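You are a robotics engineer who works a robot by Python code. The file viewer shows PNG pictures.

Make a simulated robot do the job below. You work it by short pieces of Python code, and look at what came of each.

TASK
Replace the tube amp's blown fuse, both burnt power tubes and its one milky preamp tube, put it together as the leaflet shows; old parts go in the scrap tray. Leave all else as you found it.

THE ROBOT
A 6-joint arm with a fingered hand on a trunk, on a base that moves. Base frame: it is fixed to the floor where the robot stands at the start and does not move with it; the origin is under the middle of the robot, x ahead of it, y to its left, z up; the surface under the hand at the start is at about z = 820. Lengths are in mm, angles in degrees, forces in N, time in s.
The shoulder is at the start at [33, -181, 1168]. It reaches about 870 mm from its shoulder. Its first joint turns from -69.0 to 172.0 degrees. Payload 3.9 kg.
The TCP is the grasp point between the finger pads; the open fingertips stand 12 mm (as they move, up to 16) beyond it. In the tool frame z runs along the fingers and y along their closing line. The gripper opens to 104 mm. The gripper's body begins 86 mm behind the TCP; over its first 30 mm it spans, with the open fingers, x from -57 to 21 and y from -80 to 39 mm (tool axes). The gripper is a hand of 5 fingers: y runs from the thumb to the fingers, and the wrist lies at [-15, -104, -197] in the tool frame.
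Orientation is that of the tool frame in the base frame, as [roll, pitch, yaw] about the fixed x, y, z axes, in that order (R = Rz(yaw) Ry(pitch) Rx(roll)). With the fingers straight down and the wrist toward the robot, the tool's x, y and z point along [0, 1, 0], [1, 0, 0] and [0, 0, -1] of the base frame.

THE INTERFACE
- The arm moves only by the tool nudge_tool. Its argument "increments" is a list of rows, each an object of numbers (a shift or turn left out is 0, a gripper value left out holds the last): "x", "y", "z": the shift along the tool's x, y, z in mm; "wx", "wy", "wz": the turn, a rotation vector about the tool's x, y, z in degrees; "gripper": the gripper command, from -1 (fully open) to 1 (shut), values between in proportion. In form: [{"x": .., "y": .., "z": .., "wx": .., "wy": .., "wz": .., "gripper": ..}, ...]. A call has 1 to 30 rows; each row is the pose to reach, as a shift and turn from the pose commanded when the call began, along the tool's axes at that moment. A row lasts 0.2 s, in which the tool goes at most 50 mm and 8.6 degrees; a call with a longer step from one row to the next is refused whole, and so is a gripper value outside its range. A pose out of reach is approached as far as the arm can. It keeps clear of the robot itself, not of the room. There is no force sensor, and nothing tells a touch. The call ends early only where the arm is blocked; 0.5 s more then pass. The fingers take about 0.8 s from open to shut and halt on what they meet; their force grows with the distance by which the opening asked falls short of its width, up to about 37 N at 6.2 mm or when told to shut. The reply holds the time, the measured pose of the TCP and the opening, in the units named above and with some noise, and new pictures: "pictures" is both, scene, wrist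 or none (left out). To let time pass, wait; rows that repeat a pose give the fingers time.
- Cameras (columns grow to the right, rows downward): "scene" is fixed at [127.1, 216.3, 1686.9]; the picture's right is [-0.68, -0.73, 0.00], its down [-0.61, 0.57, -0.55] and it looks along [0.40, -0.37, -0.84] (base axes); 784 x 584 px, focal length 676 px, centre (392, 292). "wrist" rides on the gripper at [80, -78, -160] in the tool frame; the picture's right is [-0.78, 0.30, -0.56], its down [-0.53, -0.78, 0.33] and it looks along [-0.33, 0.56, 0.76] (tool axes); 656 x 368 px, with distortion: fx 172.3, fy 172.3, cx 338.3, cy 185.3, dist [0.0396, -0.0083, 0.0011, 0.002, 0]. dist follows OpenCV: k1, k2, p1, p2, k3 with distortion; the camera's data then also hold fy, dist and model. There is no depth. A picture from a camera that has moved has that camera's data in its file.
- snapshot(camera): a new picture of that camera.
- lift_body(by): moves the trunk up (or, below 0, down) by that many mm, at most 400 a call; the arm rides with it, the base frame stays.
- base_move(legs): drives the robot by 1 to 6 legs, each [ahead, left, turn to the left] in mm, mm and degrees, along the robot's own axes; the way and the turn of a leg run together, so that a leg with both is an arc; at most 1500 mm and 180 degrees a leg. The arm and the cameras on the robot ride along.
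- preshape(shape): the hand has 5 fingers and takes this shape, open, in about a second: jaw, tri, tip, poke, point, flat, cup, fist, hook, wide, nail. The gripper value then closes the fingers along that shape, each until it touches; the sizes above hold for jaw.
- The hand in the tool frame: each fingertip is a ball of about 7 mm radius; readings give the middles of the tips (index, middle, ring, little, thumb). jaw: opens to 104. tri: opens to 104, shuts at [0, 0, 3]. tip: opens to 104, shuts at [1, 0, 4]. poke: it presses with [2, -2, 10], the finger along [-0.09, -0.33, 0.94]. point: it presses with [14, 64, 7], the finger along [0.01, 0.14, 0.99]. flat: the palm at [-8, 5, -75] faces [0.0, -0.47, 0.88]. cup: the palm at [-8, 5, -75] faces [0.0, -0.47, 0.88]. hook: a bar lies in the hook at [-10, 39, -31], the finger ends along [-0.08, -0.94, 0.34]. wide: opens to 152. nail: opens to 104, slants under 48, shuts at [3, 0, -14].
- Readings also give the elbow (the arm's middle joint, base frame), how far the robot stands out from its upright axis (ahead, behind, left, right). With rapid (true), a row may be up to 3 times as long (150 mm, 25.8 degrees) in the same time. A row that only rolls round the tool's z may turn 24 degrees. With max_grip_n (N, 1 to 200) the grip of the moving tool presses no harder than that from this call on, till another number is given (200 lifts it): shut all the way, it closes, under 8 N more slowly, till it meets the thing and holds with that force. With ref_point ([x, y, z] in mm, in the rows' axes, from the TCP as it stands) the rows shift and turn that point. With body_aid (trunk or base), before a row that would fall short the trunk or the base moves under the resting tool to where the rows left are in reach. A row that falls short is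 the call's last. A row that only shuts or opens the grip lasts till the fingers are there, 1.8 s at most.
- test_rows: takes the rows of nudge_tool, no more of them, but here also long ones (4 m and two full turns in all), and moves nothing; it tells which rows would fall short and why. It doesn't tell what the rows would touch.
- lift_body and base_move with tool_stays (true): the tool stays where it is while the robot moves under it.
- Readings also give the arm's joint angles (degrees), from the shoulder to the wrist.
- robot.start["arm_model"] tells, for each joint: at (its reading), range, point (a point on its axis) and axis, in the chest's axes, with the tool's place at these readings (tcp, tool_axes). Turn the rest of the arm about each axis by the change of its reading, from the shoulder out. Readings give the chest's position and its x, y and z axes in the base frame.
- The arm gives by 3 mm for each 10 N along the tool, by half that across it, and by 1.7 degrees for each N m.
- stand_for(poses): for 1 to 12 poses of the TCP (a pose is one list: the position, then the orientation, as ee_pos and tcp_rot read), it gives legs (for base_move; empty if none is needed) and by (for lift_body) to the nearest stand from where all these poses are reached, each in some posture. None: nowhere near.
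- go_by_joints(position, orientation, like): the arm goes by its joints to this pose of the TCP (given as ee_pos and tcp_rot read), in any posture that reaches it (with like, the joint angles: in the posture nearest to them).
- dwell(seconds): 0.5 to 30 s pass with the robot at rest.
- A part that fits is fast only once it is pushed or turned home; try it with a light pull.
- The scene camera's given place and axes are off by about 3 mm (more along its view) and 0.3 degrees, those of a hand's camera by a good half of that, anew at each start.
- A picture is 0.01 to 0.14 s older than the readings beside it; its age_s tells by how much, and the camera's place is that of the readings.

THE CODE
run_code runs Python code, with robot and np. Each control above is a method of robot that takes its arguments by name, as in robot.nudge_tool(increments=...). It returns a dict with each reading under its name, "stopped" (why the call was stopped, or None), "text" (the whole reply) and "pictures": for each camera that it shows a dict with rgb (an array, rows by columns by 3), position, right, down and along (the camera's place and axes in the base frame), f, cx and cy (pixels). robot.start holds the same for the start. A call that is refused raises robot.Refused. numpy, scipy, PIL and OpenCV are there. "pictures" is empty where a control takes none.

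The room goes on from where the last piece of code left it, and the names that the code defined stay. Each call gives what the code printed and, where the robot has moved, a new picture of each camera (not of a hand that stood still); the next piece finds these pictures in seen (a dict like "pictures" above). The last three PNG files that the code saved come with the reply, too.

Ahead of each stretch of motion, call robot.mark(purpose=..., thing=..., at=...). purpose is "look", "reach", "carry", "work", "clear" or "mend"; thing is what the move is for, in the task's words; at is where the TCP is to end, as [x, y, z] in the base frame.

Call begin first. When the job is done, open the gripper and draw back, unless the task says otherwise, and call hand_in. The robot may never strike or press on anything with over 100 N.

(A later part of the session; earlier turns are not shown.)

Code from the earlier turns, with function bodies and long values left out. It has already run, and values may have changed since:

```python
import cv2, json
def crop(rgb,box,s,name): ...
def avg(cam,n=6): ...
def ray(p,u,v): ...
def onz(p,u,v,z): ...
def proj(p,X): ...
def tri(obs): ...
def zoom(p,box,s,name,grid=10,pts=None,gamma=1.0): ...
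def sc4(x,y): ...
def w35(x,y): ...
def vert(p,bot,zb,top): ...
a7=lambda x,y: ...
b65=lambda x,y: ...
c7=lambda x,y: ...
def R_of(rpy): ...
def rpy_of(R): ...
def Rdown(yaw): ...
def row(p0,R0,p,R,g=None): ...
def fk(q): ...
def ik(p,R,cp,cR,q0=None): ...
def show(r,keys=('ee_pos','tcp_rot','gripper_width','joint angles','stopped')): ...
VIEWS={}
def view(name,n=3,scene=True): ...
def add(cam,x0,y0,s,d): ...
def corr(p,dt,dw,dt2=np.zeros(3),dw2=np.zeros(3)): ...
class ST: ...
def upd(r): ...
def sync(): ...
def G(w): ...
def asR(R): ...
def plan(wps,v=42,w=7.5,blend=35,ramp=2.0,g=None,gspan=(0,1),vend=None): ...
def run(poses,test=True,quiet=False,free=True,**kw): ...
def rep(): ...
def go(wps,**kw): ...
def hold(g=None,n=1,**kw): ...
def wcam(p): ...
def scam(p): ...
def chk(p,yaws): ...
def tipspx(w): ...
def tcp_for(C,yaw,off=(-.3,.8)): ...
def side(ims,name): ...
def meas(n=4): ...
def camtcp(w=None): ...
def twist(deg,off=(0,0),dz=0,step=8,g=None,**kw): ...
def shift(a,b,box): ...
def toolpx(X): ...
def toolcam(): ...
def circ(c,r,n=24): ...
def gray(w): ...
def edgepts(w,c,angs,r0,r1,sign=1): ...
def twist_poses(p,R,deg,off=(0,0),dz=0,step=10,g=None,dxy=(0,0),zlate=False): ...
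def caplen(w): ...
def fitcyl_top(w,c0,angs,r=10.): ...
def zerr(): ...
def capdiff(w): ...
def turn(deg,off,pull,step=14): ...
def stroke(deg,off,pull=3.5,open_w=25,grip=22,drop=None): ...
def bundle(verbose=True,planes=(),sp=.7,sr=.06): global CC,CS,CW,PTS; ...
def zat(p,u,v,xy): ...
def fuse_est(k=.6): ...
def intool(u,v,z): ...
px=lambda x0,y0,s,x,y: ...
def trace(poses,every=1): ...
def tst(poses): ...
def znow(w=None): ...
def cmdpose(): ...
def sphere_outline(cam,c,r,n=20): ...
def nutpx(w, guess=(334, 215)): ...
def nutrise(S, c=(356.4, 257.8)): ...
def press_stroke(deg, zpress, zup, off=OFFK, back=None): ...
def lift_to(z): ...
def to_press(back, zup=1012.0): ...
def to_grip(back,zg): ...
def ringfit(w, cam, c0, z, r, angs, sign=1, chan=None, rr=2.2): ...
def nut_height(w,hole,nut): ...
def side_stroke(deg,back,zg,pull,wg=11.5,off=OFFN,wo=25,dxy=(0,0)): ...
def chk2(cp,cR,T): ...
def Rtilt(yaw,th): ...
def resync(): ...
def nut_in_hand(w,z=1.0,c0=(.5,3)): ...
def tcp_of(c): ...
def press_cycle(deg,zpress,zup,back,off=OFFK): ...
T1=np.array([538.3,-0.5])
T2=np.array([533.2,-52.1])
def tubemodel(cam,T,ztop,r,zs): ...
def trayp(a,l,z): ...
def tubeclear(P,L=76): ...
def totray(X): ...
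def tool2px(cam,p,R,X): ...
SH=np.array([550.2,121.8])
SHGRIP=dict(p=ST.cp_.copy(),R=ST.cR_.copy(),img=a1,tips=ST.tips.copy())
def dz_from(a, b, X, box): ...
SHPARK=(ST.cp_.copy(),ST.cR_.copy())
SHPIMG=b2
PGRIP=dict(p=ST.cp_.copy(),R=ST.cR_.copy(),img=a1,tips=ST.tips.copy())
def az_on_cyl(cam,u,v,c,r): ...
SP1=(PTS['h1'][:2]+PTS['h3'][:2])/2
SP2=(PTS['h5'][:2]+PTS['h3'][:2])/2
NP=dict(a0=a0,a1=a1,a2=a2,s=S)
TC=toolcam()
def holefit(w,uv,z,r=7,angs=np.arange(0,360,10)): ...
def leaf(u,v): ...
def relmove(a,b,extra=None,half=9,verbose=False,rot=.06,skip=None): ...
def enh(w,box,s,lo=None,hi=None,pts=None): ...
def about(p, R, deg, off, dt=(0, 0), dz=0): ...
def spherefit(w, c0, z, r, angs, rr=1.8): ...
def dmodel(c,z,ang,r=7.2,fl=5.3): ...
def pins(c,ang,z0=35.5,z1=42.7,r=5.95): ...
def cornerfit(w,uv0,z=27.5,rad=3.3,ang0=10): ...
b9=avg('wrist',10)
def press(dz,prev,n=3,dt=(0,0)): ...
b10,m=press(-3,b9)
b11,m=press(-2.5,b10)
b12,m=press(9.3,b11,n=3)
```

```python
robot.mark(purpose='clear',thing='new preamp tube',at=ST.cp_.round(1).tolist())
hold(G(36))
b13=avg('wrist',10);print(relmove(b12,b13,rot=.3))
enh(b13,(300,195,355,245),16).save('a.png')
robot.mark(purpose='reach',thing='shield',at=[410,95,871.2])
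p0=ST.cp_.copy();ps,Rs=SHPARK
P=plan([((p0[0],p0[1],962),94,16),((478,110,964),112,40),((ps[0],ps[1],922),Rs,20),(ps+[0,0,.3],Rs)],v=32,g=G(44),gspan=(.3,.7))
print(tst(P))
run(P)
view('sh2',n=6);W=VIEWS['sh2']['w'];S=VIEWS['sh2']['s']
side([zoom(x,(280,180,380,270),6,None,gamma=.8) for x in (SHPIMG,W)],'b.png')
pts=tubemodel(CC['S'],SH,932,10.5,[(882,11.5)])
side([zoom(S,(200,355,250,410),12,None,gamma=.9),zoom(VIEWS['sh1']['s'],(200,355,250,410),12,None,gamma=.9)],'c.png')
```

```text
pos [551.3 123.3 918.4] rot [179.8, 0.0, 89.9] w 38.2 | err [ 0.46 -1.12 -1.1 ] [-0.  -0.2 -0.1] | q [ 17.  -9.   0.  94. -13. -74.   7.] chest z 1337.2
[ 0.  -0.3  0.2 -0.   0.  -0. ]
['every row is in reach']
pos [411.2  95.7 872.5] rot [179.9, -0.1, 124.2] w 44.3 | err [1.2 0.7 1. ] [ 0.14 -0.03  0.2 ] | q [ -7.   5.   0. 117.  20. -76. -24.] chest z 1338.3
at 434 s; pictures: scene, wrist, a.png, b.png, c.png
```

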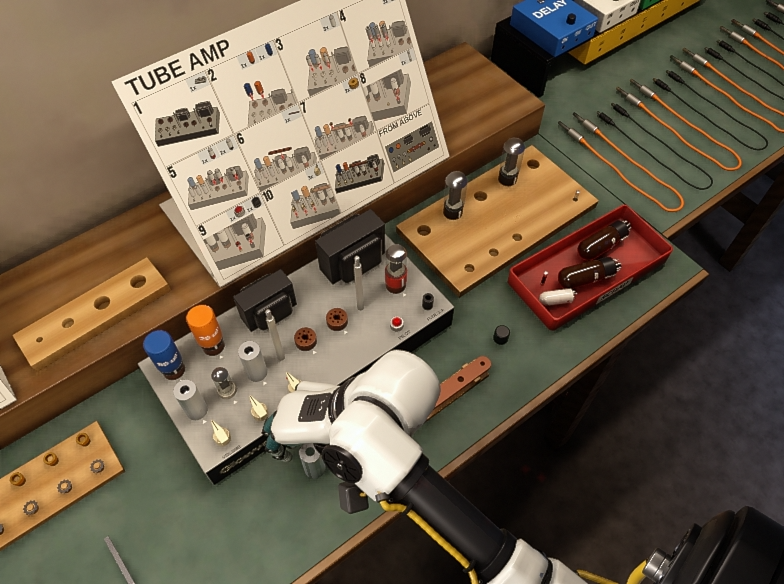

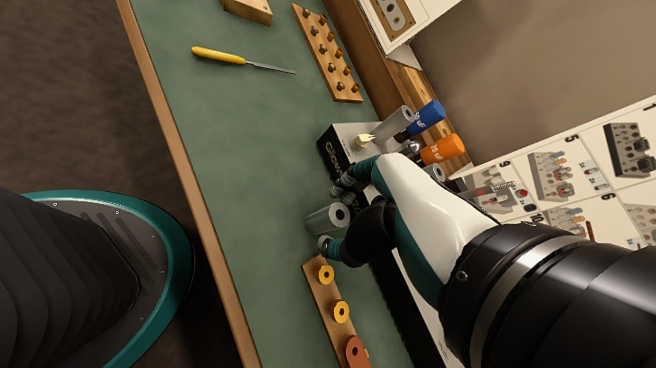

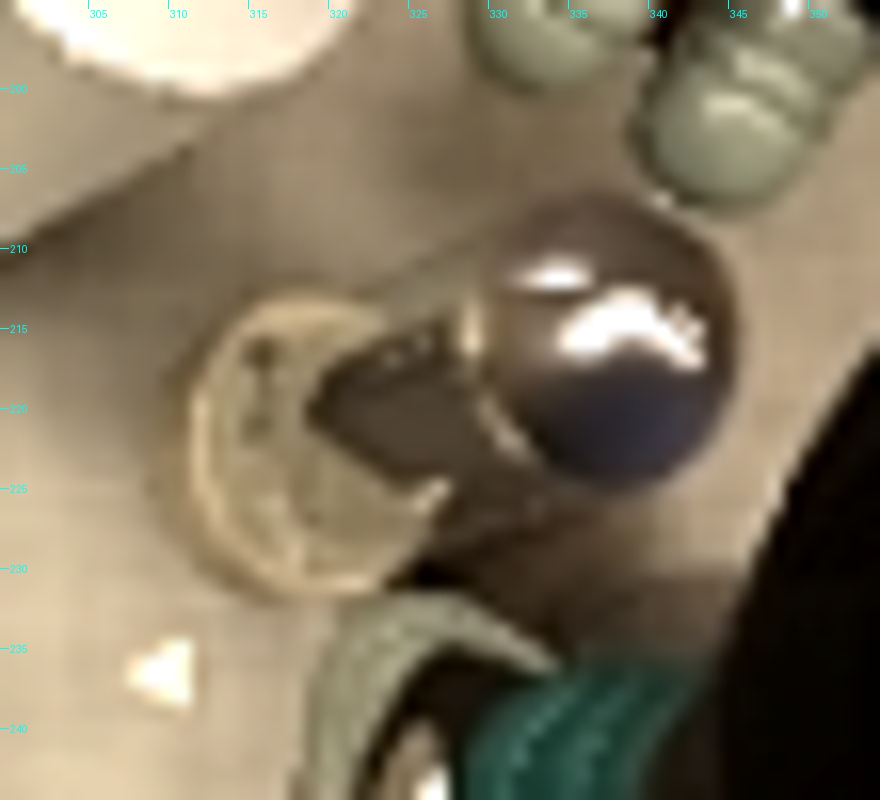

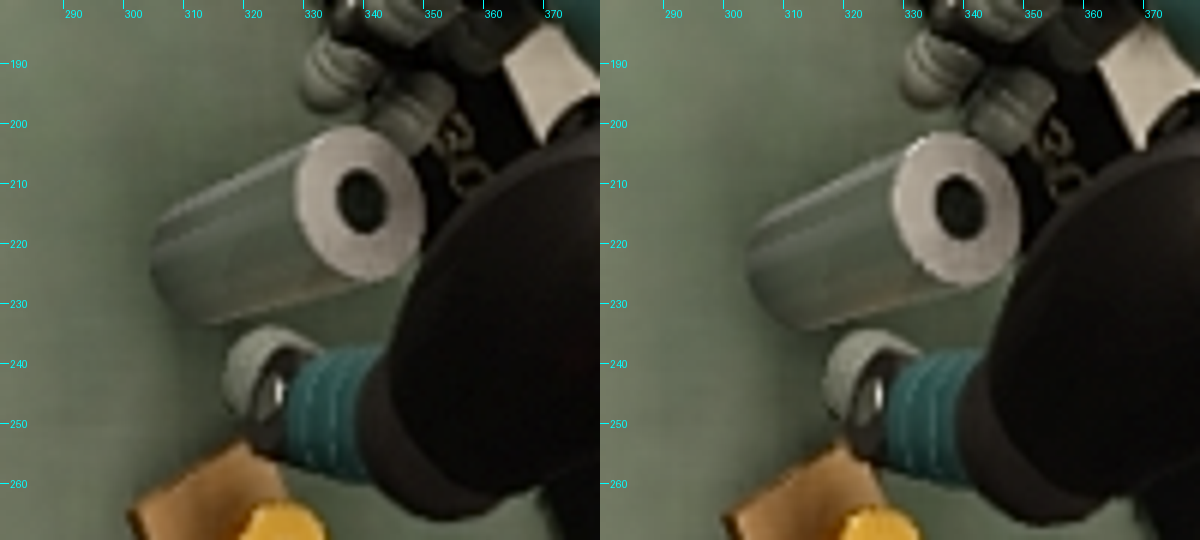

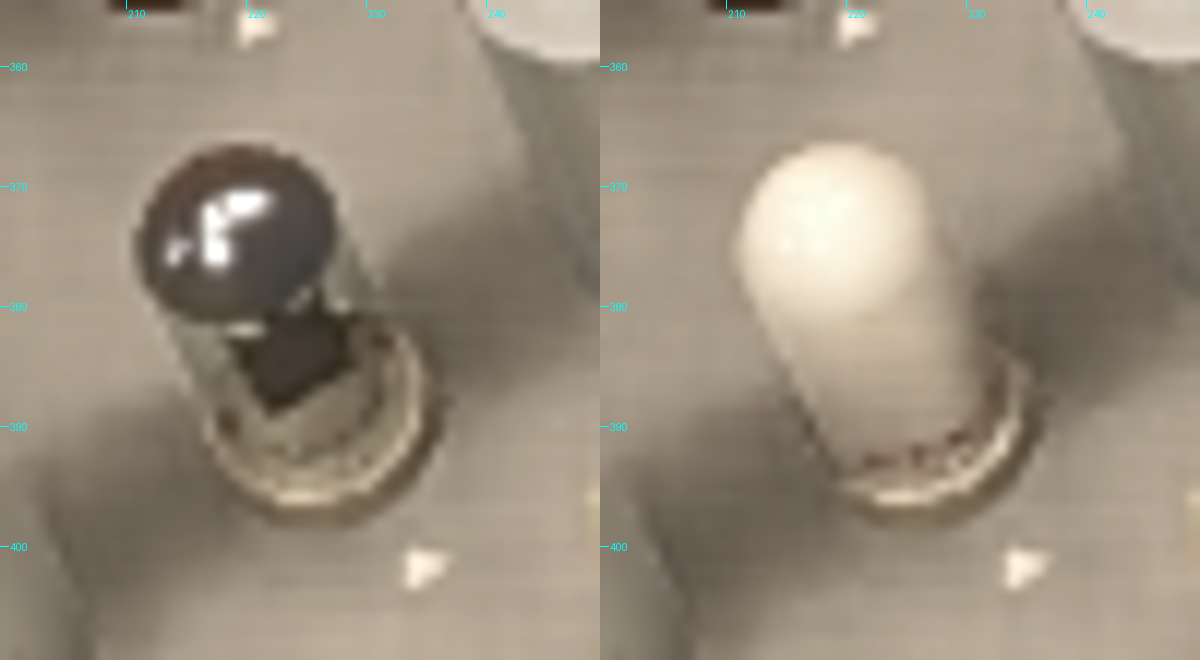

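```python
print(cornerfit(b13,(318.8,220.3)))
hold(1.0,max_grip_n=18)
robot.mark(purpose='carry',thing='shield',at=[549.2,121.9,926])
ph=SHGRIP['p'].copy()
P=plan([((ps[0],ps[1],935),Rs,25),((478,110,992),112,40),((ph[0],ph[1],1004),100,12),((ph[0],ph[1],990),100)],v=32)
print(tst(P));tubeclear(P,52)
run(P)
view('sh3',n=10);W=VIEWS['sh3']['w']
def shield_in_hand(w):
    t=ringfit(w,TC,intool(339.3,212.7,-11)[:2],-11,13.7,np.arange(0,360,8),rr=1.8)
    h=ringfit(w,TC,t[0],-11,5.7,np.arange(0,360,15),rr=1.5)
    bo=ringfit(w,TC,intool(313.7,223,52)[:2],52,13.7,np.arange(-100,50,5),rr=2.0)
    return [(x[0].round(2).tolist(),round(x[1],2),round(x[2],2)) for x in (t,h,bo)]
for w in (SHGRIP['img'],SHPIMG,W): print(shield_in_hand(w))
side([enh(x,(285,190,360,250),10) for x in (SHGRIP['img'],W)],'a.png')
print(camtcp(W)[0])
```

```text
([5.22, -2.32, 12.0, 0.27, 90.02, 41.01], [0.09, 0.16, 2.21])
pos [411.2  95.7 872.6] rot [179.9, -0.1, 124.2] w 18.0 | err [1.2 0.7 1.1] [ 0.14 -0.03  0.2 ] | q [ -7.   5.   0. 117.  20. -76. -24.] chest z 1338.3
['every row is in reach']
[410.  95. 827.] [410.  95. 849.] [413.  96. 878.] [430.  99. 900.] [452. 104. 918.] [476. 109. 933.] [502. 114. 943.] [530. 119. 949.] [549. 122. 946.] [549. 122. 938.] pos [550.  122.6 990.6] rot [179.9, -0.1, 100.2] w 18.1 | err [0.84 0.68 0.6 ] [ 0.12 -0.08  0.2 ] | q [ 22.  -6.   0. 103.  -4. -88.  -4.] chest z 1337.8
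[([0.54, 1.75], np.float64(0.36), np.float64(0.16)), ([0.53, 1.09], np.float64(0.32), np.float64(-0.32)), ([-0.06, 1.71], np.float64(0.14), np.float64(-0.01))]
[([0.31, 1.28], np.float64(0.13), np.float64(0.09)), ([0.29, 1.29], np.float64(0.15), np.float64(-0.11)), ([-0.49, 0.97], np.float64(0.38), np.float64(0.04))]
[([0.11, -0.59], np.float64(0.28), np.float64(0.16)), ([-0.02, -0.52], np.float64(0.11), np.float64(-0.05)), ([-1.12, -0.53], np.float64(0.14), np.float64(-0.02))]
[549.1 123.3 991.2]
at 438 s; pictures: scene, wrist, a.png
```

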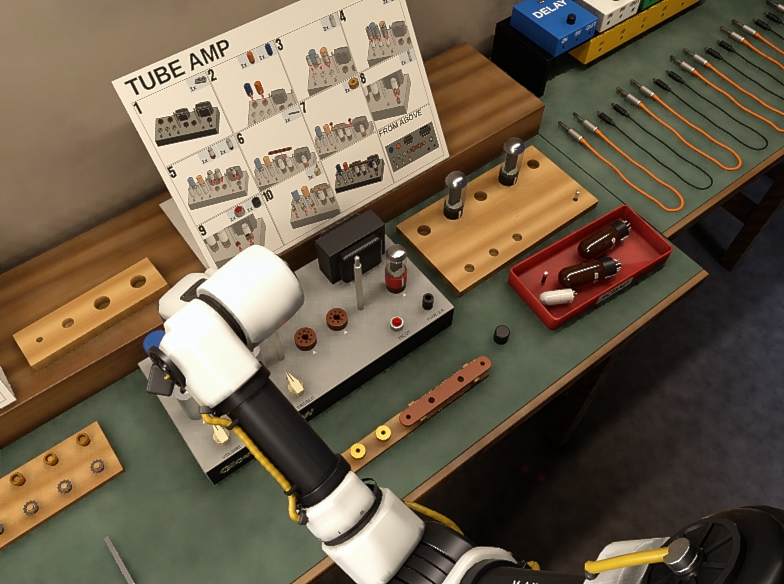

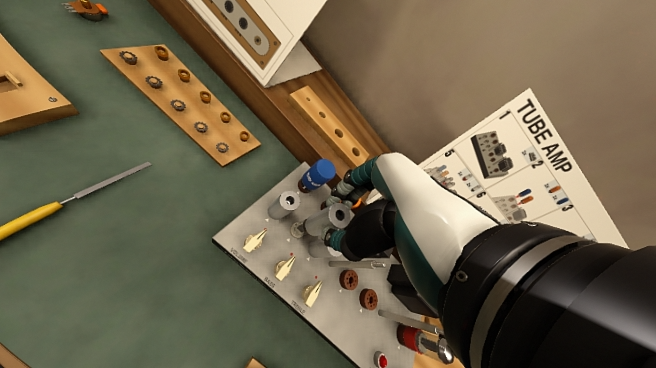

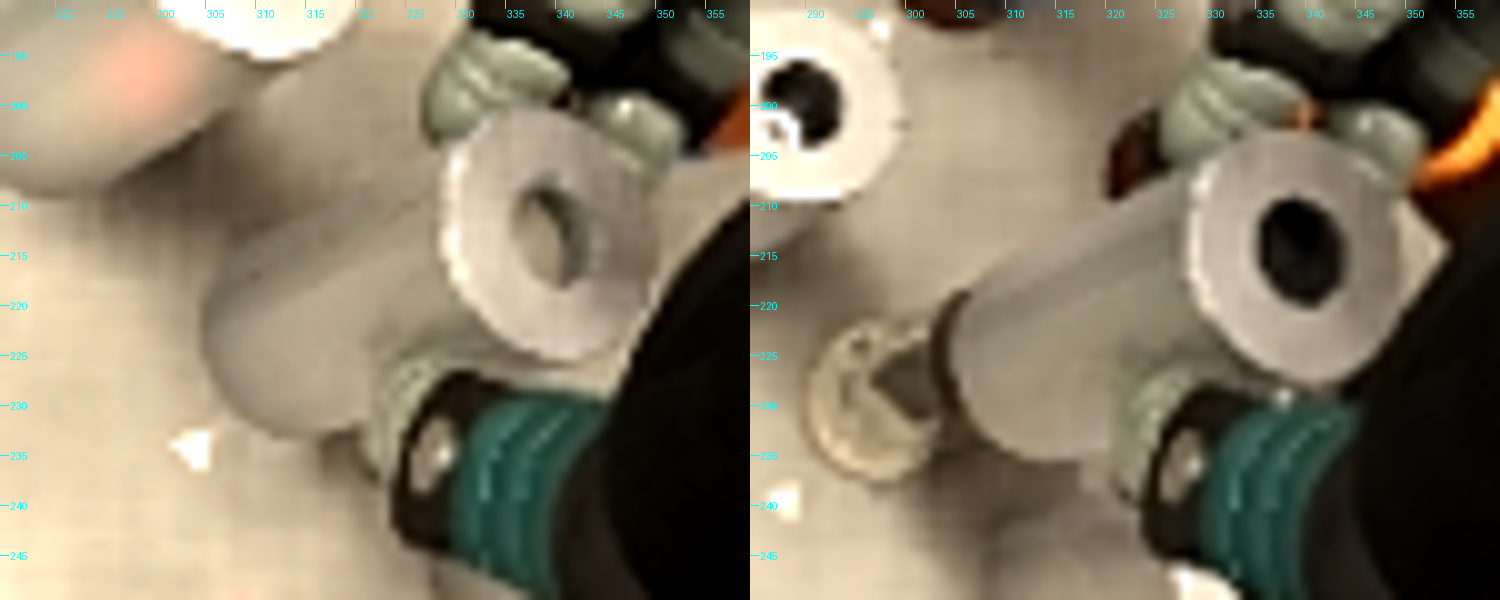

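```python
rc=ringfit(W,TC,intool(296.3,229.6,108.8)[:2],108.8,11.6,np.arange(-120,70,6),rr=2.0);print(rc)
d=ST.cR_@np.array([.7,2.0,0]);pi=ph+d;print(pi)
robot.mark(purpose='work',thing='shield',at=[pi[0],pi[1],926])
go([((pi[0],pi[1],987),100,2),((pi[0],pi[1],937),100)],v=9)
c0=avg('wrist',10);print(shield_in_hand(c0),camtcp(c0)[0]);m=relmove(SHGRIP['img'],c0,verbose=True,rot=.3);print(m,ST.cR_.T@m[:3])
side([enh(x,(285,190,360,250),10) for x in (W,c0)],'a.png')
```

```text
(array([0.2, 0.8]), np.float64(0.09697617843666073), np.float64(0.030904300922332872))
[551. 123. 926.]
pos [550.6 121.7 937.2] rot [179.9, -0.1, 100.2] w 18.1 | err [-0.41 -1.26  0.2 ] [ 0.12 -0.08  0.2 ] | q [ 18.  -6.   0.  97.  -4. -78.  -4.] chest z 1337.8
[([0.31, -0.43], np.float64(0.49), np.float64(0.31)), ([-0.01, -0.63], np.float64(0.15), np.float64(-0.08)), ([-1.08, -0.62], np.float64(0.6), np.float64(-0.14))] [551.8 121.5 938. ]
18 pts rms 0.1789709405790002
[ 1.8  0.3 11.3 -0.  -0.   0.2] [ -0.1   1.8 -11.3]
at 441 s; pictures: scene, wrist, a.png
```

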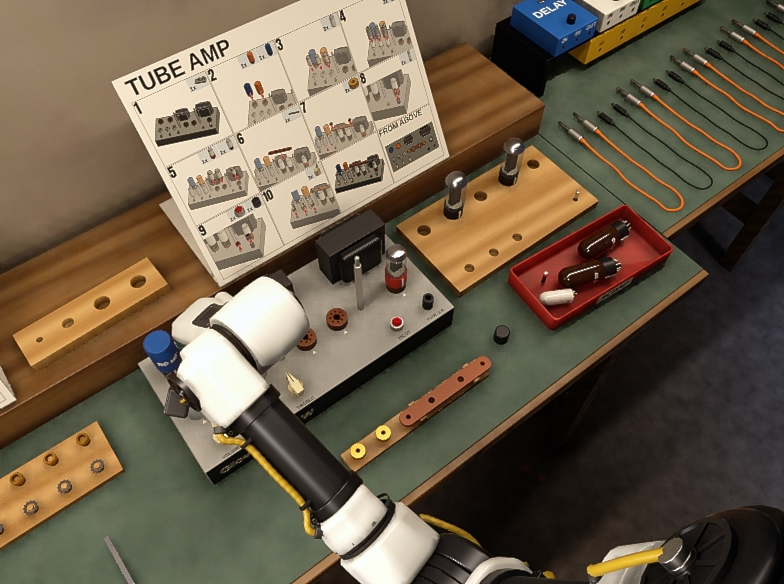

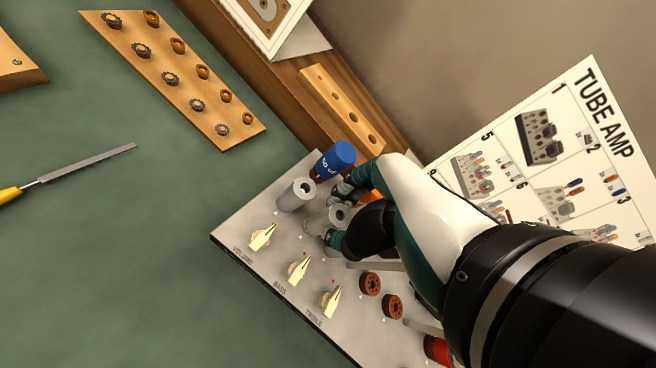

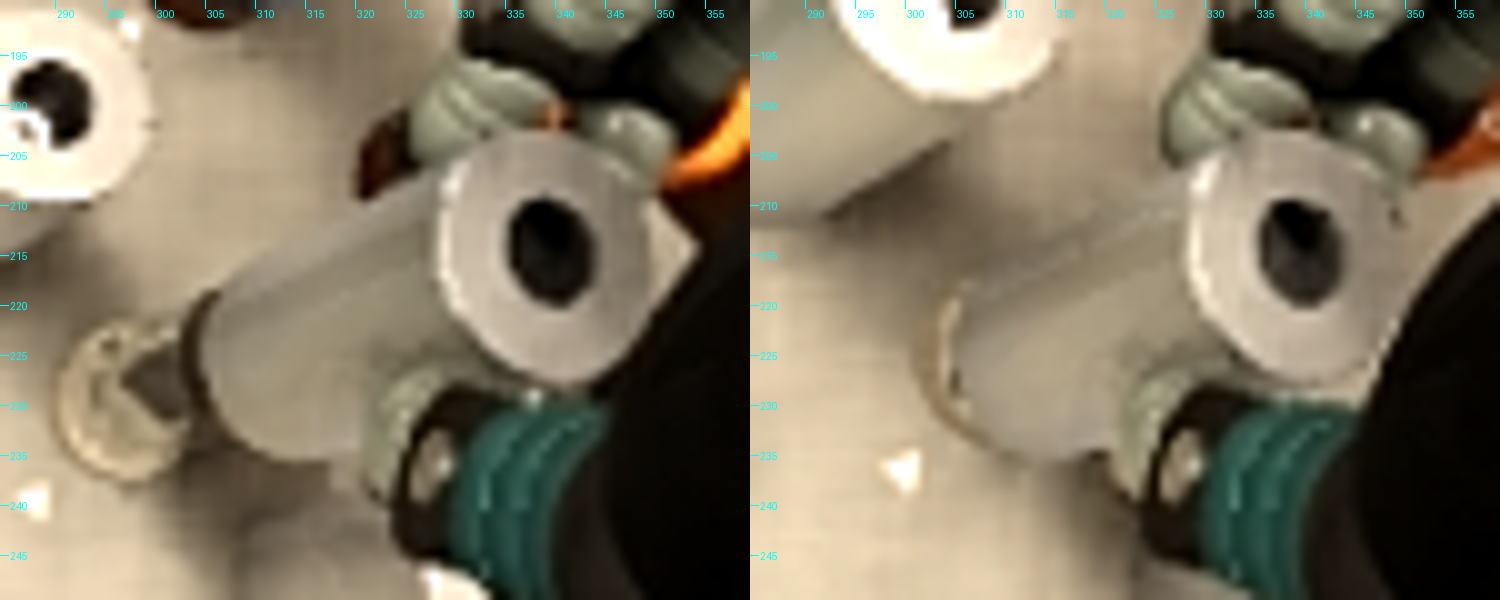

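```python
pi=ST.cp_+ST.cR_@np.array([.9,.4,0])
go([((pi[0],pi[1],936),100,1),((pi[0],pi[1],926.5),100)],v=3)
c1=avg('wrist',10);print(shield_in_hand(c1),camtcp(c1)[0]);m=relmove(SHGRIP['img'],c1,verbose=True,rot=.3);print(m,ST.cR_.T@m[:3])
side([enh(x,(285,190,360,250),10) for x in (SHGRIP['img'],c1)],'a.png')
```

```text
pos [550.3 124.2 927.1] rot [179.9, -0.1, 100.2] w 18.1 | err [-0.95  0.29  0.6 ] [ 0.12 -0.08  0.2 ] | q [ 18.  -6.   0.  96.  -4. -76.  -4.] chest z 1337.8
[([-0.09, -0.3], np.float64(0.5), np.float64(0.33)), ([-0.11, -0.52], np.float64(0.21), np.float64(-0.17)), ([-1.16, -0.48], np.float64(0.09), np.float64(-0.01))] [551.5 123.9 926.8]
18 pts rms 0.13196250237921026
[ 1.1  2.2  0.9 -0.  -0.1  0.2] [ 2.   1.5 -0.9]
at 442 s; pictures: scene, wrist, a.png
```

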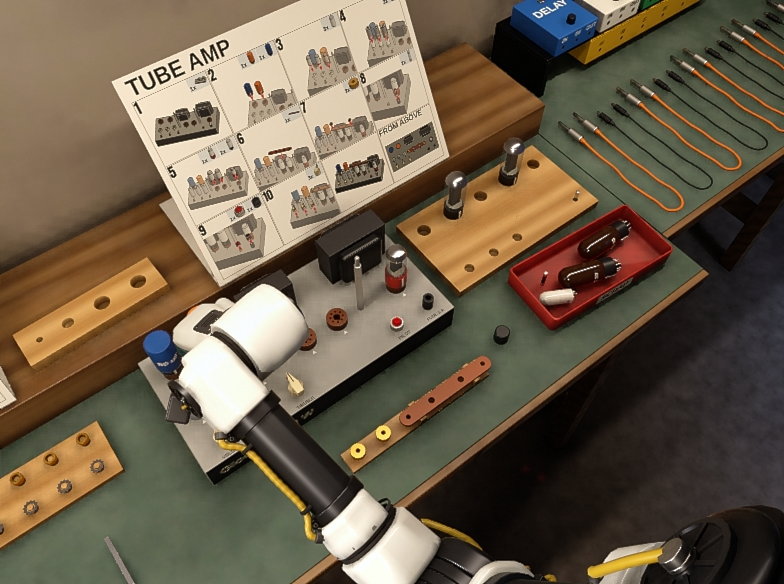

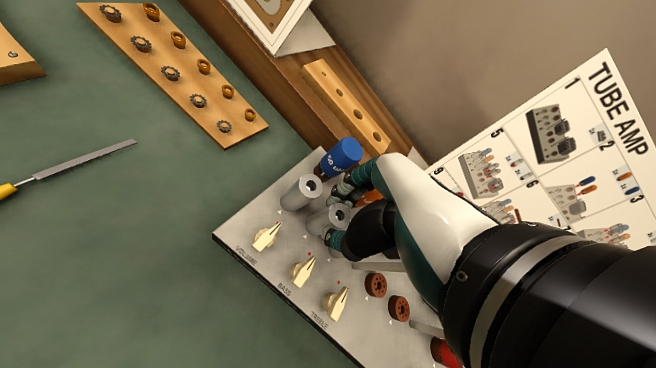

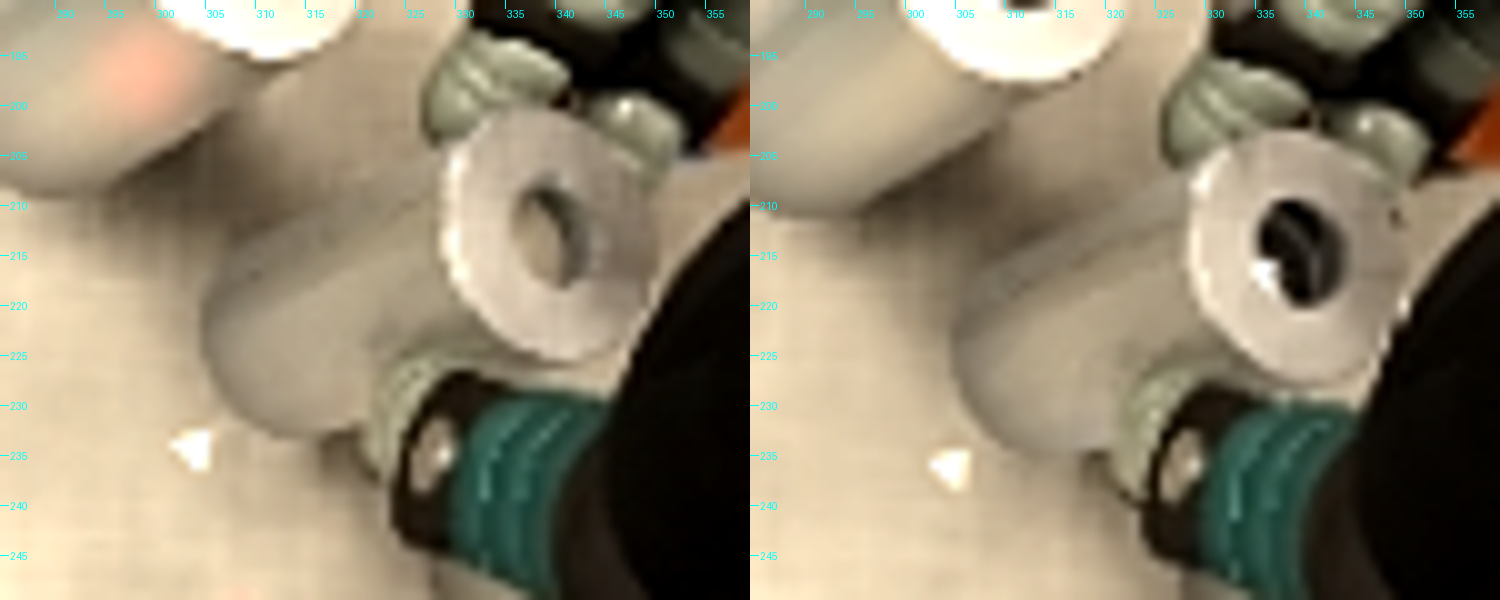

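```python
c2,m=press(-2.2,c1,n=2,dt=(-.6,.4))
c3,m=press(-2.8,c2,n=2)
print(shield_in_hand(c3));m=relmove(SHGRIP['img'],c3,verbose=True,rot=.3);print(m,ST.cR_.T@m[:3])
side([enh(x,(285,190,360,250),10) for x in (c1,c3)],'a.png')
```

```text
pos [551.4 123.6 926. ] rot [179.9, 0.0, 100.2] w 18.1 | err [-0.35  0.21  1.7 ] [ 0.02 -0.1   0.2 ] | q [ 18.  -6.   0.  96.  -4. -76.  -3.] chest z 1337.8
moved [ 0.7 -0.2 -0.8 -0.1 -0.  -0. ] cam [551.6 124.  927. ] cmd [551.7 123.4 924.3] [[7.5, 14.7, 4.0], [-8.2, 14.6, 3.8], [-0.7, -19.5, 3.6]]
pos [550.9 123.9 925.3] rot [179.6, 0.0, 100.3] w 18.1 | err [-0.85  0.51  3.8 ] [ 0.07 -0.39  0.3 ] | q [ 18.  -6.   0.  96.  -4. -76.  -3.] chest z 1337.9
moved [-0.4  0.  -0.9  0.1 -0.2 -0. ] cam [551.5 123.4 924.9] cmd [551.7 123.4 921.5] [[7.5, 14.7, 4.0], [-9.6, 14.5, 4.7], [-0.6, -19.2, 2.4]]
[([-1.06, -0.29], np.float64(0.23), np.float64(0.14)), ([-1.06, -0.43], np.float64(0.23), np.float64(-0.18)), ([-1.21, -0.42], np.float64(0.12), np.float64(0.02))]
18 pts rms 0.06759910208208647
[ 1.3  2.1 -0.9 -0.  -0.3  0.2] [1.8 1.7 0.9]
at 444 s; pictures: scene, wrist, a.png
```

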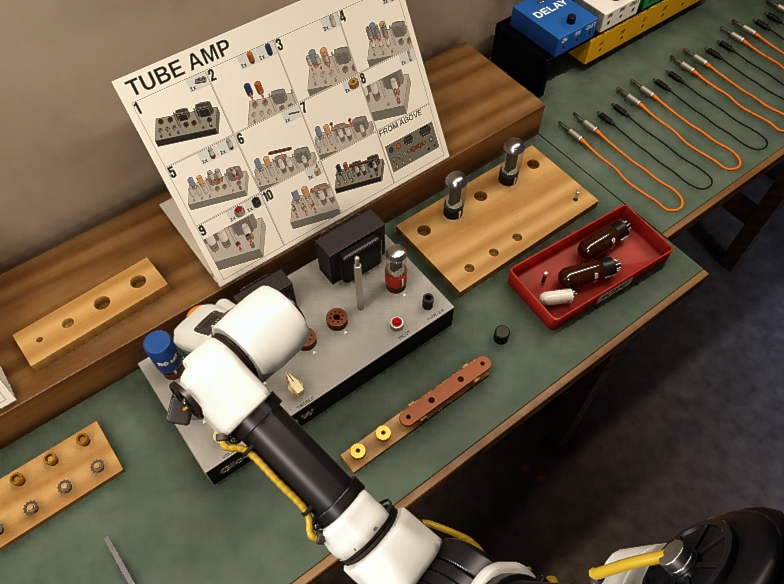

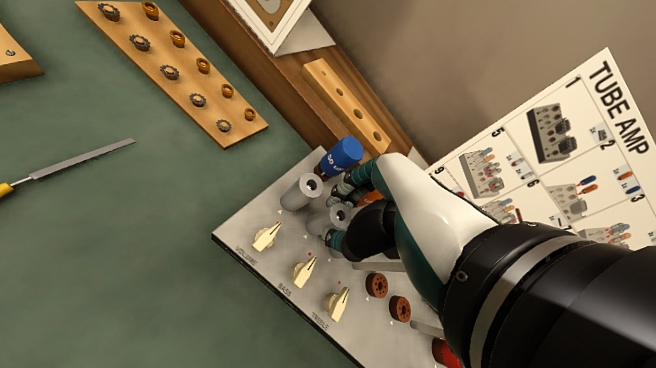

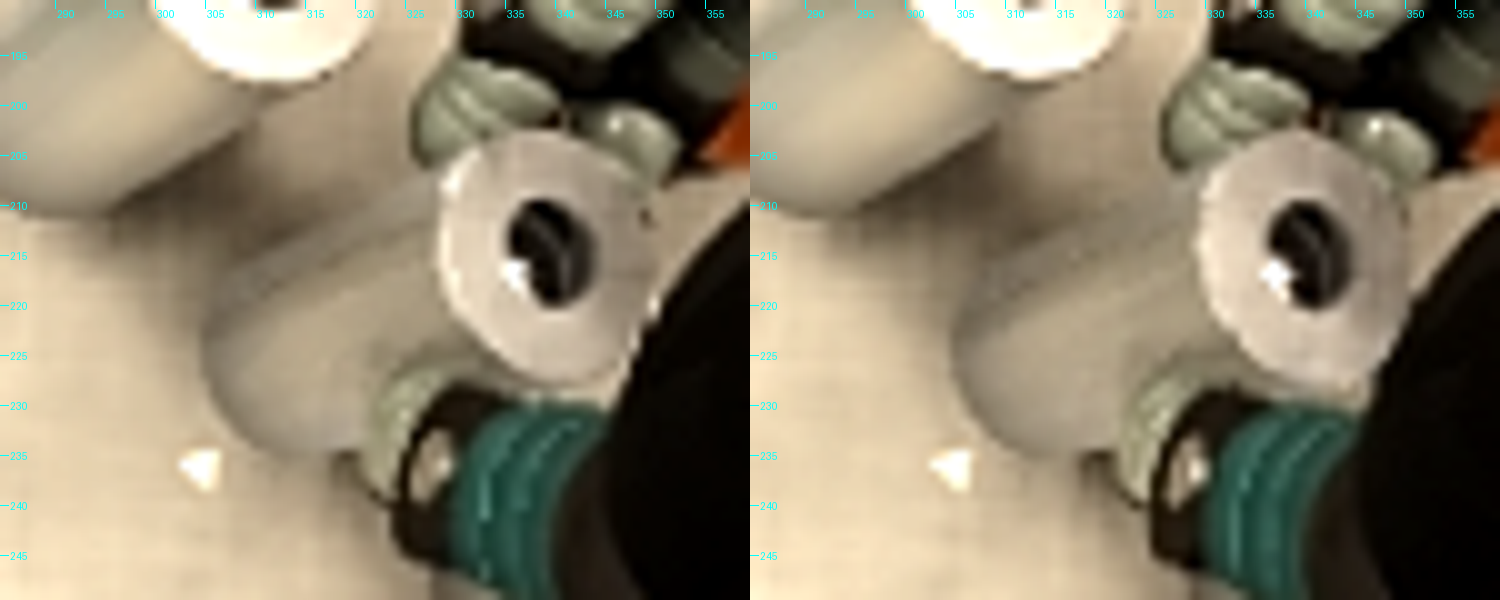

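```python
c4,m=press(-2.0,c3,n=2)
c5,m=press(9.3,c4,n=3)
print(shield_in_hand(c5));m=relmove(SHGRIP['img'],c5,verbose=True,rot=.3);print(m,ST.cR_.T@m[:3])
side([enh(x,(285,190,360,250),10) for x in (c4,c5)],'a.png')
```

```text
pos [551.1 123.8 925.1] rot [179.7, 0.0, 100.2] w 18.3 | err [-0.65  0.41  5.6 ] [ 0.05 -0.3   0.2 ] | q [ 18.  -6.   0.  96.  -4. -76.  -3.] chest z 1337.9
moved [ 0.2 -0.1 -0.2  0.  -0.1 -0. ] cam [551.7 123.3 924.7] cmd [551.7 123.4 919.5] [[7.5, 14.7, 4.0], [-9.6, 14.5, 4.7], [-0.6, -19.2, 2.4]]
pos [550.6 123.8 926.1] rot [-180.0, 0.0, 100.2] w 18.1 | err [-1.15  0.41 -2.7 ] [-0.   0.   0.2] | q [ 18.  -6.   0.  96.  -4. -77.  -4.] chest z 1337.7
moved [-0.3  0.1  1.  -0.   0.4  0. ] cam [550.3 122.9 926.2] cmd [551.7 123.4 928.8] [[7.5, 14.7, 4.0], [-9.6, 14.5, 4.7], [-0.6, -19.2, 2.4]]
[([-0.77, -0.42], np.float64(0.25), np.float64(0.19)), ([-0.94, -0.66], np.float64(0.24), np.float64(-0.15)), ([-1.27, -0.44], np.float64(0.16), np.float64(-0.01))]
18 pts rms 0.12927797787885048
[ 1.1  2.2 -0.1 -0.   0.   0.2] [1.9 1.5 0.1]
at 445 s; pictures: scene, wrist, a.png
```

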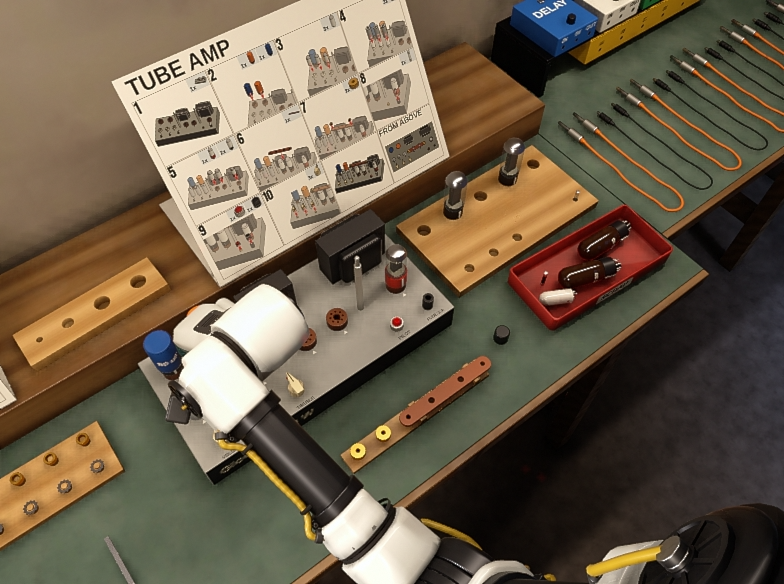

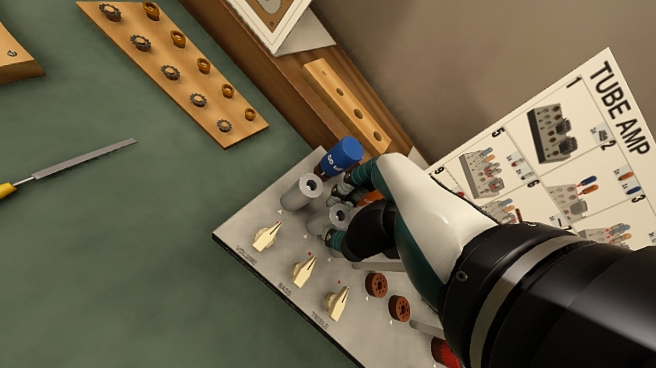

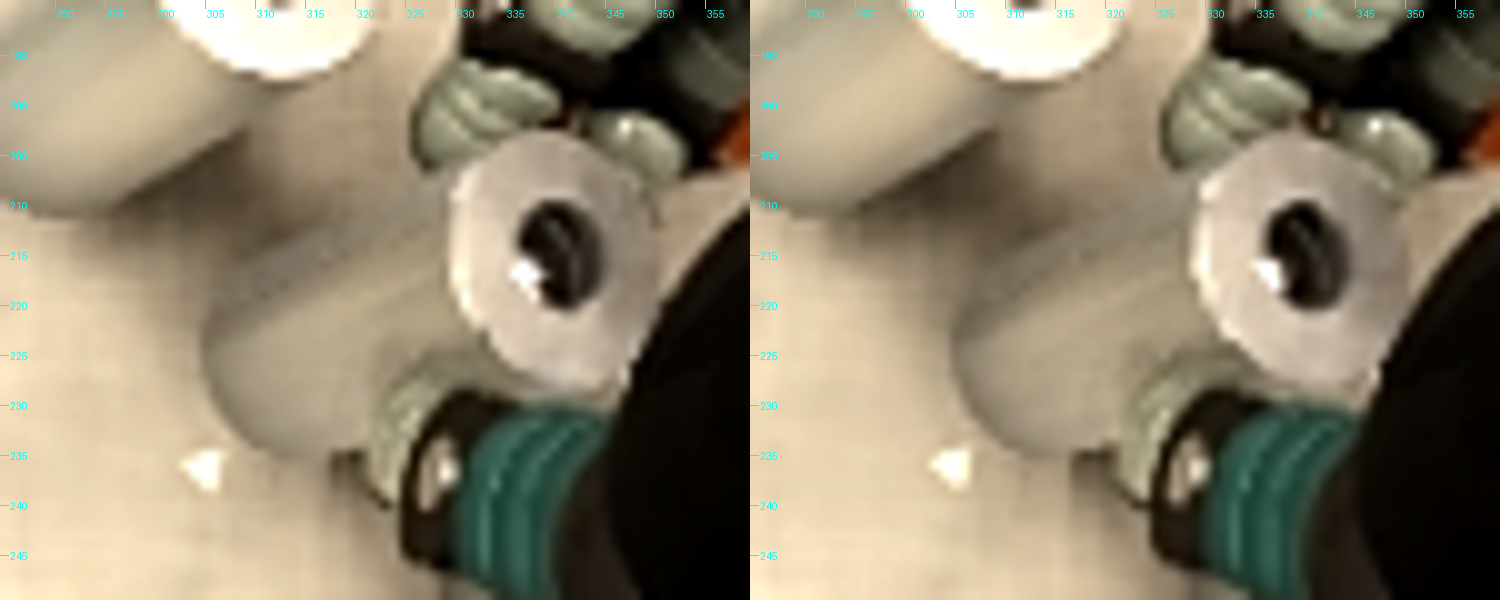

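```python
robot.mark(purpose='clear',thing='shield',at=[551.7,123.4,975])
hold(G(42))
c6=avg('wrist',8);print(relmove(c5,c6,rot=.3))
hd=np.radians(7.2);left=np.array([-np.sin(hd),np.cos(hd),0]);ahead=np.array([np.cos(hd),np.sin(hd),0])
def chk3(a,l,items,dz=0):
    cp=ST.cp+a*ahead+l*left+[0,0,dz];s=''
    for nm,p,y in items:
        q,e,_=ik(p,asR(y),cp,ST.cR,[10,30,0,90,30,-70,0]);s+=f' {nm}:'+(f'{q[[1,3]].round(0)}' if e<2 else 'X')
    print(a,l,dz,s)
items=[('s2',(*SP2,902),84),('s2up',(*SP2,940),84),('T1',(*T1,950),84),('T1up',(*T1,1000),84),('s1',(*SP1,902),114),('s1up',(*SP1,940),114),('T2',(*T2,950),114),('bar',(368,-104,839),84),('fuse',(465,-503,856),70)]
for a,l in [(-12,-99),(0,-99),(20,-99),(0,-115),(20,-80)]: chk3(a,l,items)
print(ST.r['text'][-420:])
```

```text
pos [550.3 123.6 929.7] rot [179.9, 0.0, 100.2] w 42.7 | err [-1.45  0.21  0.9 ] [ 0.02 -0.1   0.2 ] | q [ 18.  -6.   0.  96.  -4. -77.  -4.] chest z 1336.6
[ 0.2 -0.3  3.3 -0.  -0.1  0. ]
-12 -99 0  s2:X s2up:[46. 32.] T1:[ -7. 100.] T1up:[ -7. 105.] s1:[40. 45.] s1up:[43. 54.] T2:[ 14. 104.] bar:[ 12. 117.] fuse:[52. 48.]
0 -99 0  s2:[44. 20.] s2up:[48. 41.] T1:[ -7. 103.] T1up:[ -8. 107.] s1:[42. 51.] s1up:[45. 59.] T2:[ 15. 107.] bar:[ 13. 118.] fuse:[54. 52.]
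20 -99 0  s2:[48. 40.] s2up:[52. 51.] T1:[ -8. 107.] T1up:[ -8. 112.] s1:[45. 59.] s1up:[49. 66.] T2:[ 16. 111.] bar:[ 13. 120.] fuse:[57. 57.]
0 -115 0  s2:[45. 40.] s2up:[49. 51.] T1:[-10. 102.] T1up:[-11. 107.] s1:[42. 57.] s1up:[45. 64.] T2:[ 11. 107.] bar:[  8. 119.] fuse:[54. 59.]
20 -80 0  s2:X s2up:[50. 39.] T1:[ -4. 108.] T1up:[ -4. 112.] s1:[45. 51.] s1up:[48. 59.] T2:[ 20. 110.] bar:[ 19. 120.] fuse:[56. 48.]
, [0.8, -30.0, 3.1]]
joint angles: [17.8, -5.8, 0.0, 96.2, -3.8, -76.9, -3.5]
elbow: [155.6, 113.8, 1032.2]
joints allow a turn about the tool's z of: [10.0, -130.0]
trunk travel left (down, up): [-441.0, 16.0]
robot x, y, heading: [-2.5, 246.5, 7.2]
stands out: [598.0, 288.0, 284.0, 284.0]
chest position: [-29.3, 240.9, 1336.6]
chest axes: [[0.9921, 0.1258, -0.002], [-0.1258, 0.9921, 0.0018], [0.0022, -0.0015, 1.0]]
at 446 s; pictures: scene, wrist
```

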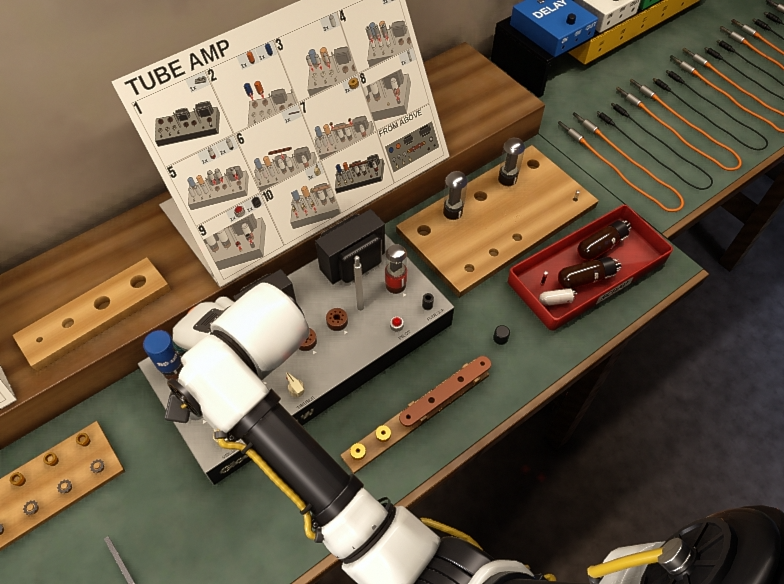

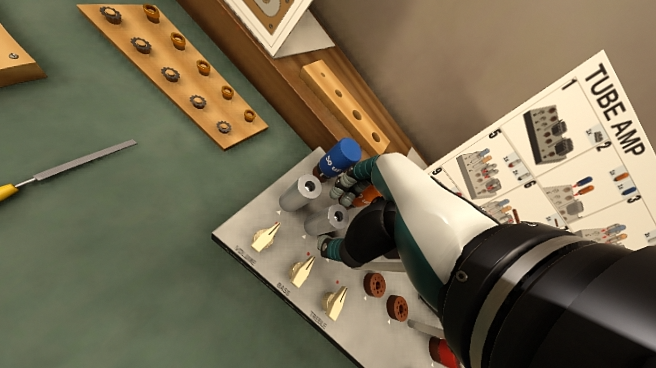

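```python
A=np.arange(0,360,10)
for nm,w in [('a0 on board',NP['a0']),('b13 in socket',b13)]:
    print(nm,'cap',spherefit(w,(0,.5),-4,9.7,A),'A1',cornerfit(w,(318.5,219.8)))
print('ring b13',ringfit(b13,TC,(-1,0),35.3,11.6,np.arange(-110,70,5),rr=2.0,chan=(1,1,1),sign=-1),'old',ringfit(VIEWS['p0']['w'],TC,(1,1),35.3,11.6,np.arange(-110,70,5),rr=2.0,chan=(1,1,1),sign=-1),spherefit(VIEWS['p0']['w'],(0,1),-4,10.3,A))
# side views from the shield's parking place
w1=VIEWS['sh1']['w'];w2=VIEWS['sh2']['w']
sh=shift(w1,w2,(385,95,450,135));print(sh, shift(w1,w2,(425,128,465,165)))
M=np.float32([[1,0,sh[0]],[0,1,sh[1]]]);w2a=cv2.warpAffine(w2['rgb'],M,(656,368),flags=cv2.INTER_CUBIC|cv2.WARP_INVERSE_MAP)
side([zoom(w1,(395,130,430,160),20,None,grid=5,gamma=.7),zoom(w2a,(395,130,430,160),20,None,grid=5,gamma=.7)],'a.png')
side([zoom(VIEWS['sh1']['s'],(207,362,233,386),26,None,grid=5),zoom(VIEWS['sh2']['s'],(207,362,233,386),26,None,grid=5)],'b.png')
```

```text
a0 on board cap (array([-0.5,  1.1]), 0.06) A1 ([5.67, -1.29, 11.81, 0.46, 96.9, 33.8], [0.08, 0.19, 2.19])
b13 in socket cap (array([-1.2,  0.8]), 0.05) A1 ([5.2, -2.38, 11.2, 0.33, 91.29, 40.37], [0.08, 0.14, 1.87])
ring b13 (array([-0.6, -0.4]), np.float64(0.10234821065291033), np.float64(0.04422530891196619)) old (array([1. , 1.1]), np.float64(0.10299431297273909), np.float64(0.0008602613207271403)) (array([0.7, 1.5]), -0.19)
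[0.27000001072883606, 1.5499999523162842] [0.25, 1.659999966621399]
at 446 s; pictures: a.png, b.png
```

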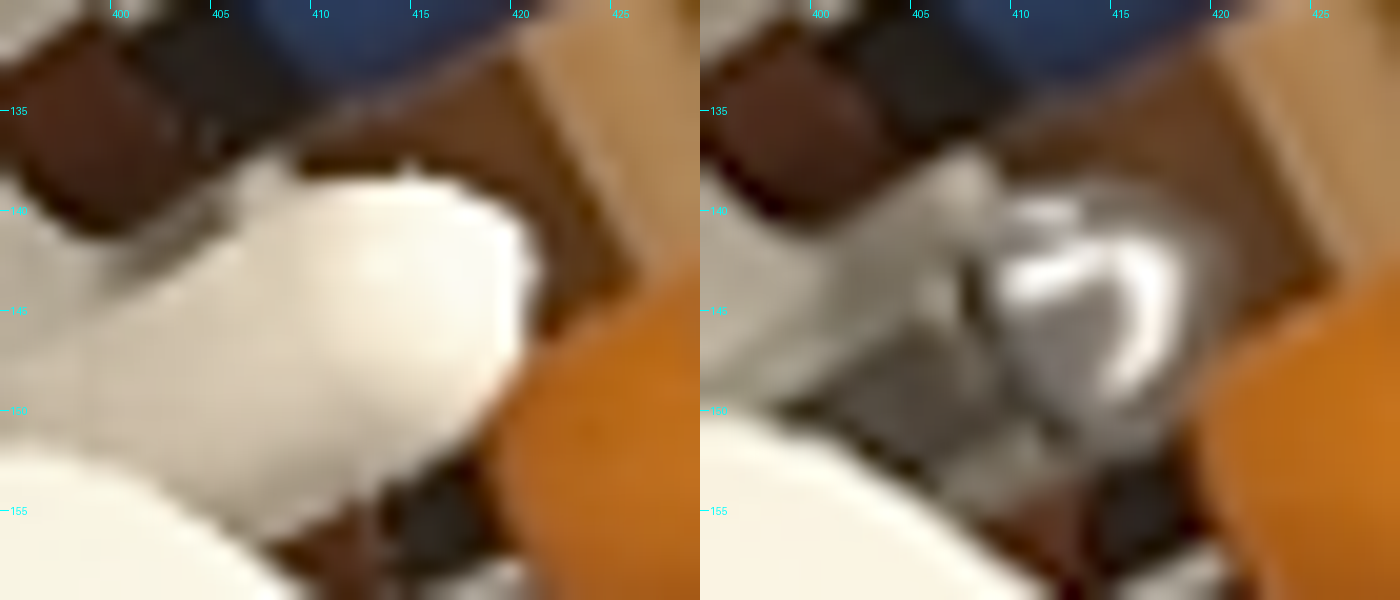

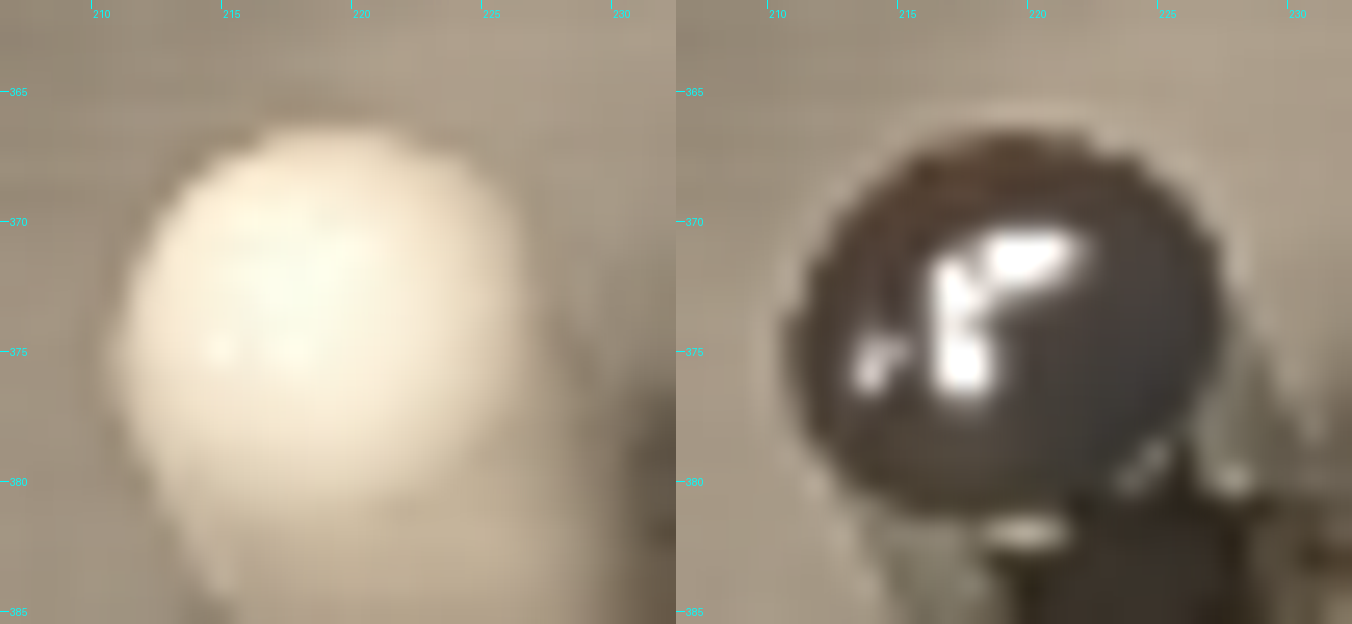

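```python
robot.mark(purpose='reach',thing='new power tube (far spare)',at=[SP2[0],SP2[1],902])
p0=ST.cp_.copy()
P=plan([((p0[0],p0[1],966),100,16),((472,112,985),98,40),((450,-50,1008),86)],v=42,g=G(52),gspan=(.3,.8))
print(tst(P));run(P)
r=robot.base_move(legs=[[18,-100,0]]);upd(r);print(r['text'])
print(resync())
TY1=86
for it in [('s2',(*SP2,902),TY1),('s2up',(*SP2,945),TY1),('T1',(*T1,946),TY1),('T1up',(*T1,1005),TY1),('s1',(*SP1,902),114),('T2',(*T2,946),114)]:
    print(it[0],robot.test_rows(increments=[row(ST.cp_,ST.cR_,np.array(it[1]),Rdown(it[2]))])['text'].split('\n')[0][:150]);chk(it[1],[it[2]])
```

```text
['every row is in reach']
pos [ 451.   -51.3 1007.2] rot [179.8, -0.1, 86.0] w 50.1 | err [ 1.  -1.3 -0.8] [ 0.09 -0.21 -0.  ] | q [ -4.  38.   0. 127.  22. -84.  32.] chest z 1336.9
clock: 451.0
ee_pos: [481.0, -148.8, 1006.8]
tcp_rot: [179.9, -0.2, 86.0]
gripper_width: 50.1
shape: tri
fingertips: [[9.6, 32.3, 3.0], [-8.7, 33.3, 4.4], [-24.6, -6.6, -56.4], [-37.1, -7.8, -62.2], [-0.2, -33.6, 3.1]]
joint angles: [-3.7, 38.4, 0.0, 127.4, 22.2, -84.0, 32.3]
elbow: [98.0, -229.8, 1075.7]
trunk travel left (down, up): [-441.0, 16.0]
robot x, y, heading: [28.8, 151.8, 7.1]
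stands out: [476.0, 306.0, 294.0, 468.0]
chest position: [-0.7, 140.6, 1337.8]
chest axes: [[0.9921, 0.1256, -0.0013], [-0.1256, 0.9921, 0.0048], [0.0019, -0.0046, 1.0]]
(array([ 479.8, -147.6, 1006.9]), array([179.9,  -0. ,  85.8]), np.float64(1.1968924048176177))
s2 every row is in reach
(np.float64(570.4180585150332), np.float64(-454.1386602381932), 902)  86:[ 34.  47.  38.  56. -52. -32.]
s2up every row is in reach
(np.float64(570.4180585150332), np.float64(-454.1386602381932), 945)  86:[ 28.  51.  51.  57. -56. -22.]
T1 every row is in reach
(np.float64(538.3), np.float64(-0.5), 946)  86:[ 12.  -7. 106. -14. -81.   8.]
T1up every row is in reach
(np.float64(538.3), np.float64(-0.5), 1005)  86:[ 17.  -8. 111. -15. -91.   6.]
s1 every row is in reach
(np.float64(582.040638340452), np.float64(-335.0591593889608), 902)  114:[ 25.  45.  59.  64. -63. -44.]
T2 every row is in reach
(np.float64(533.2), np.float64(-52.1), 946)  114:[ 10.  15. 110.  23. -82. -10.]
at 451 s; pictures: scene, wrist
```

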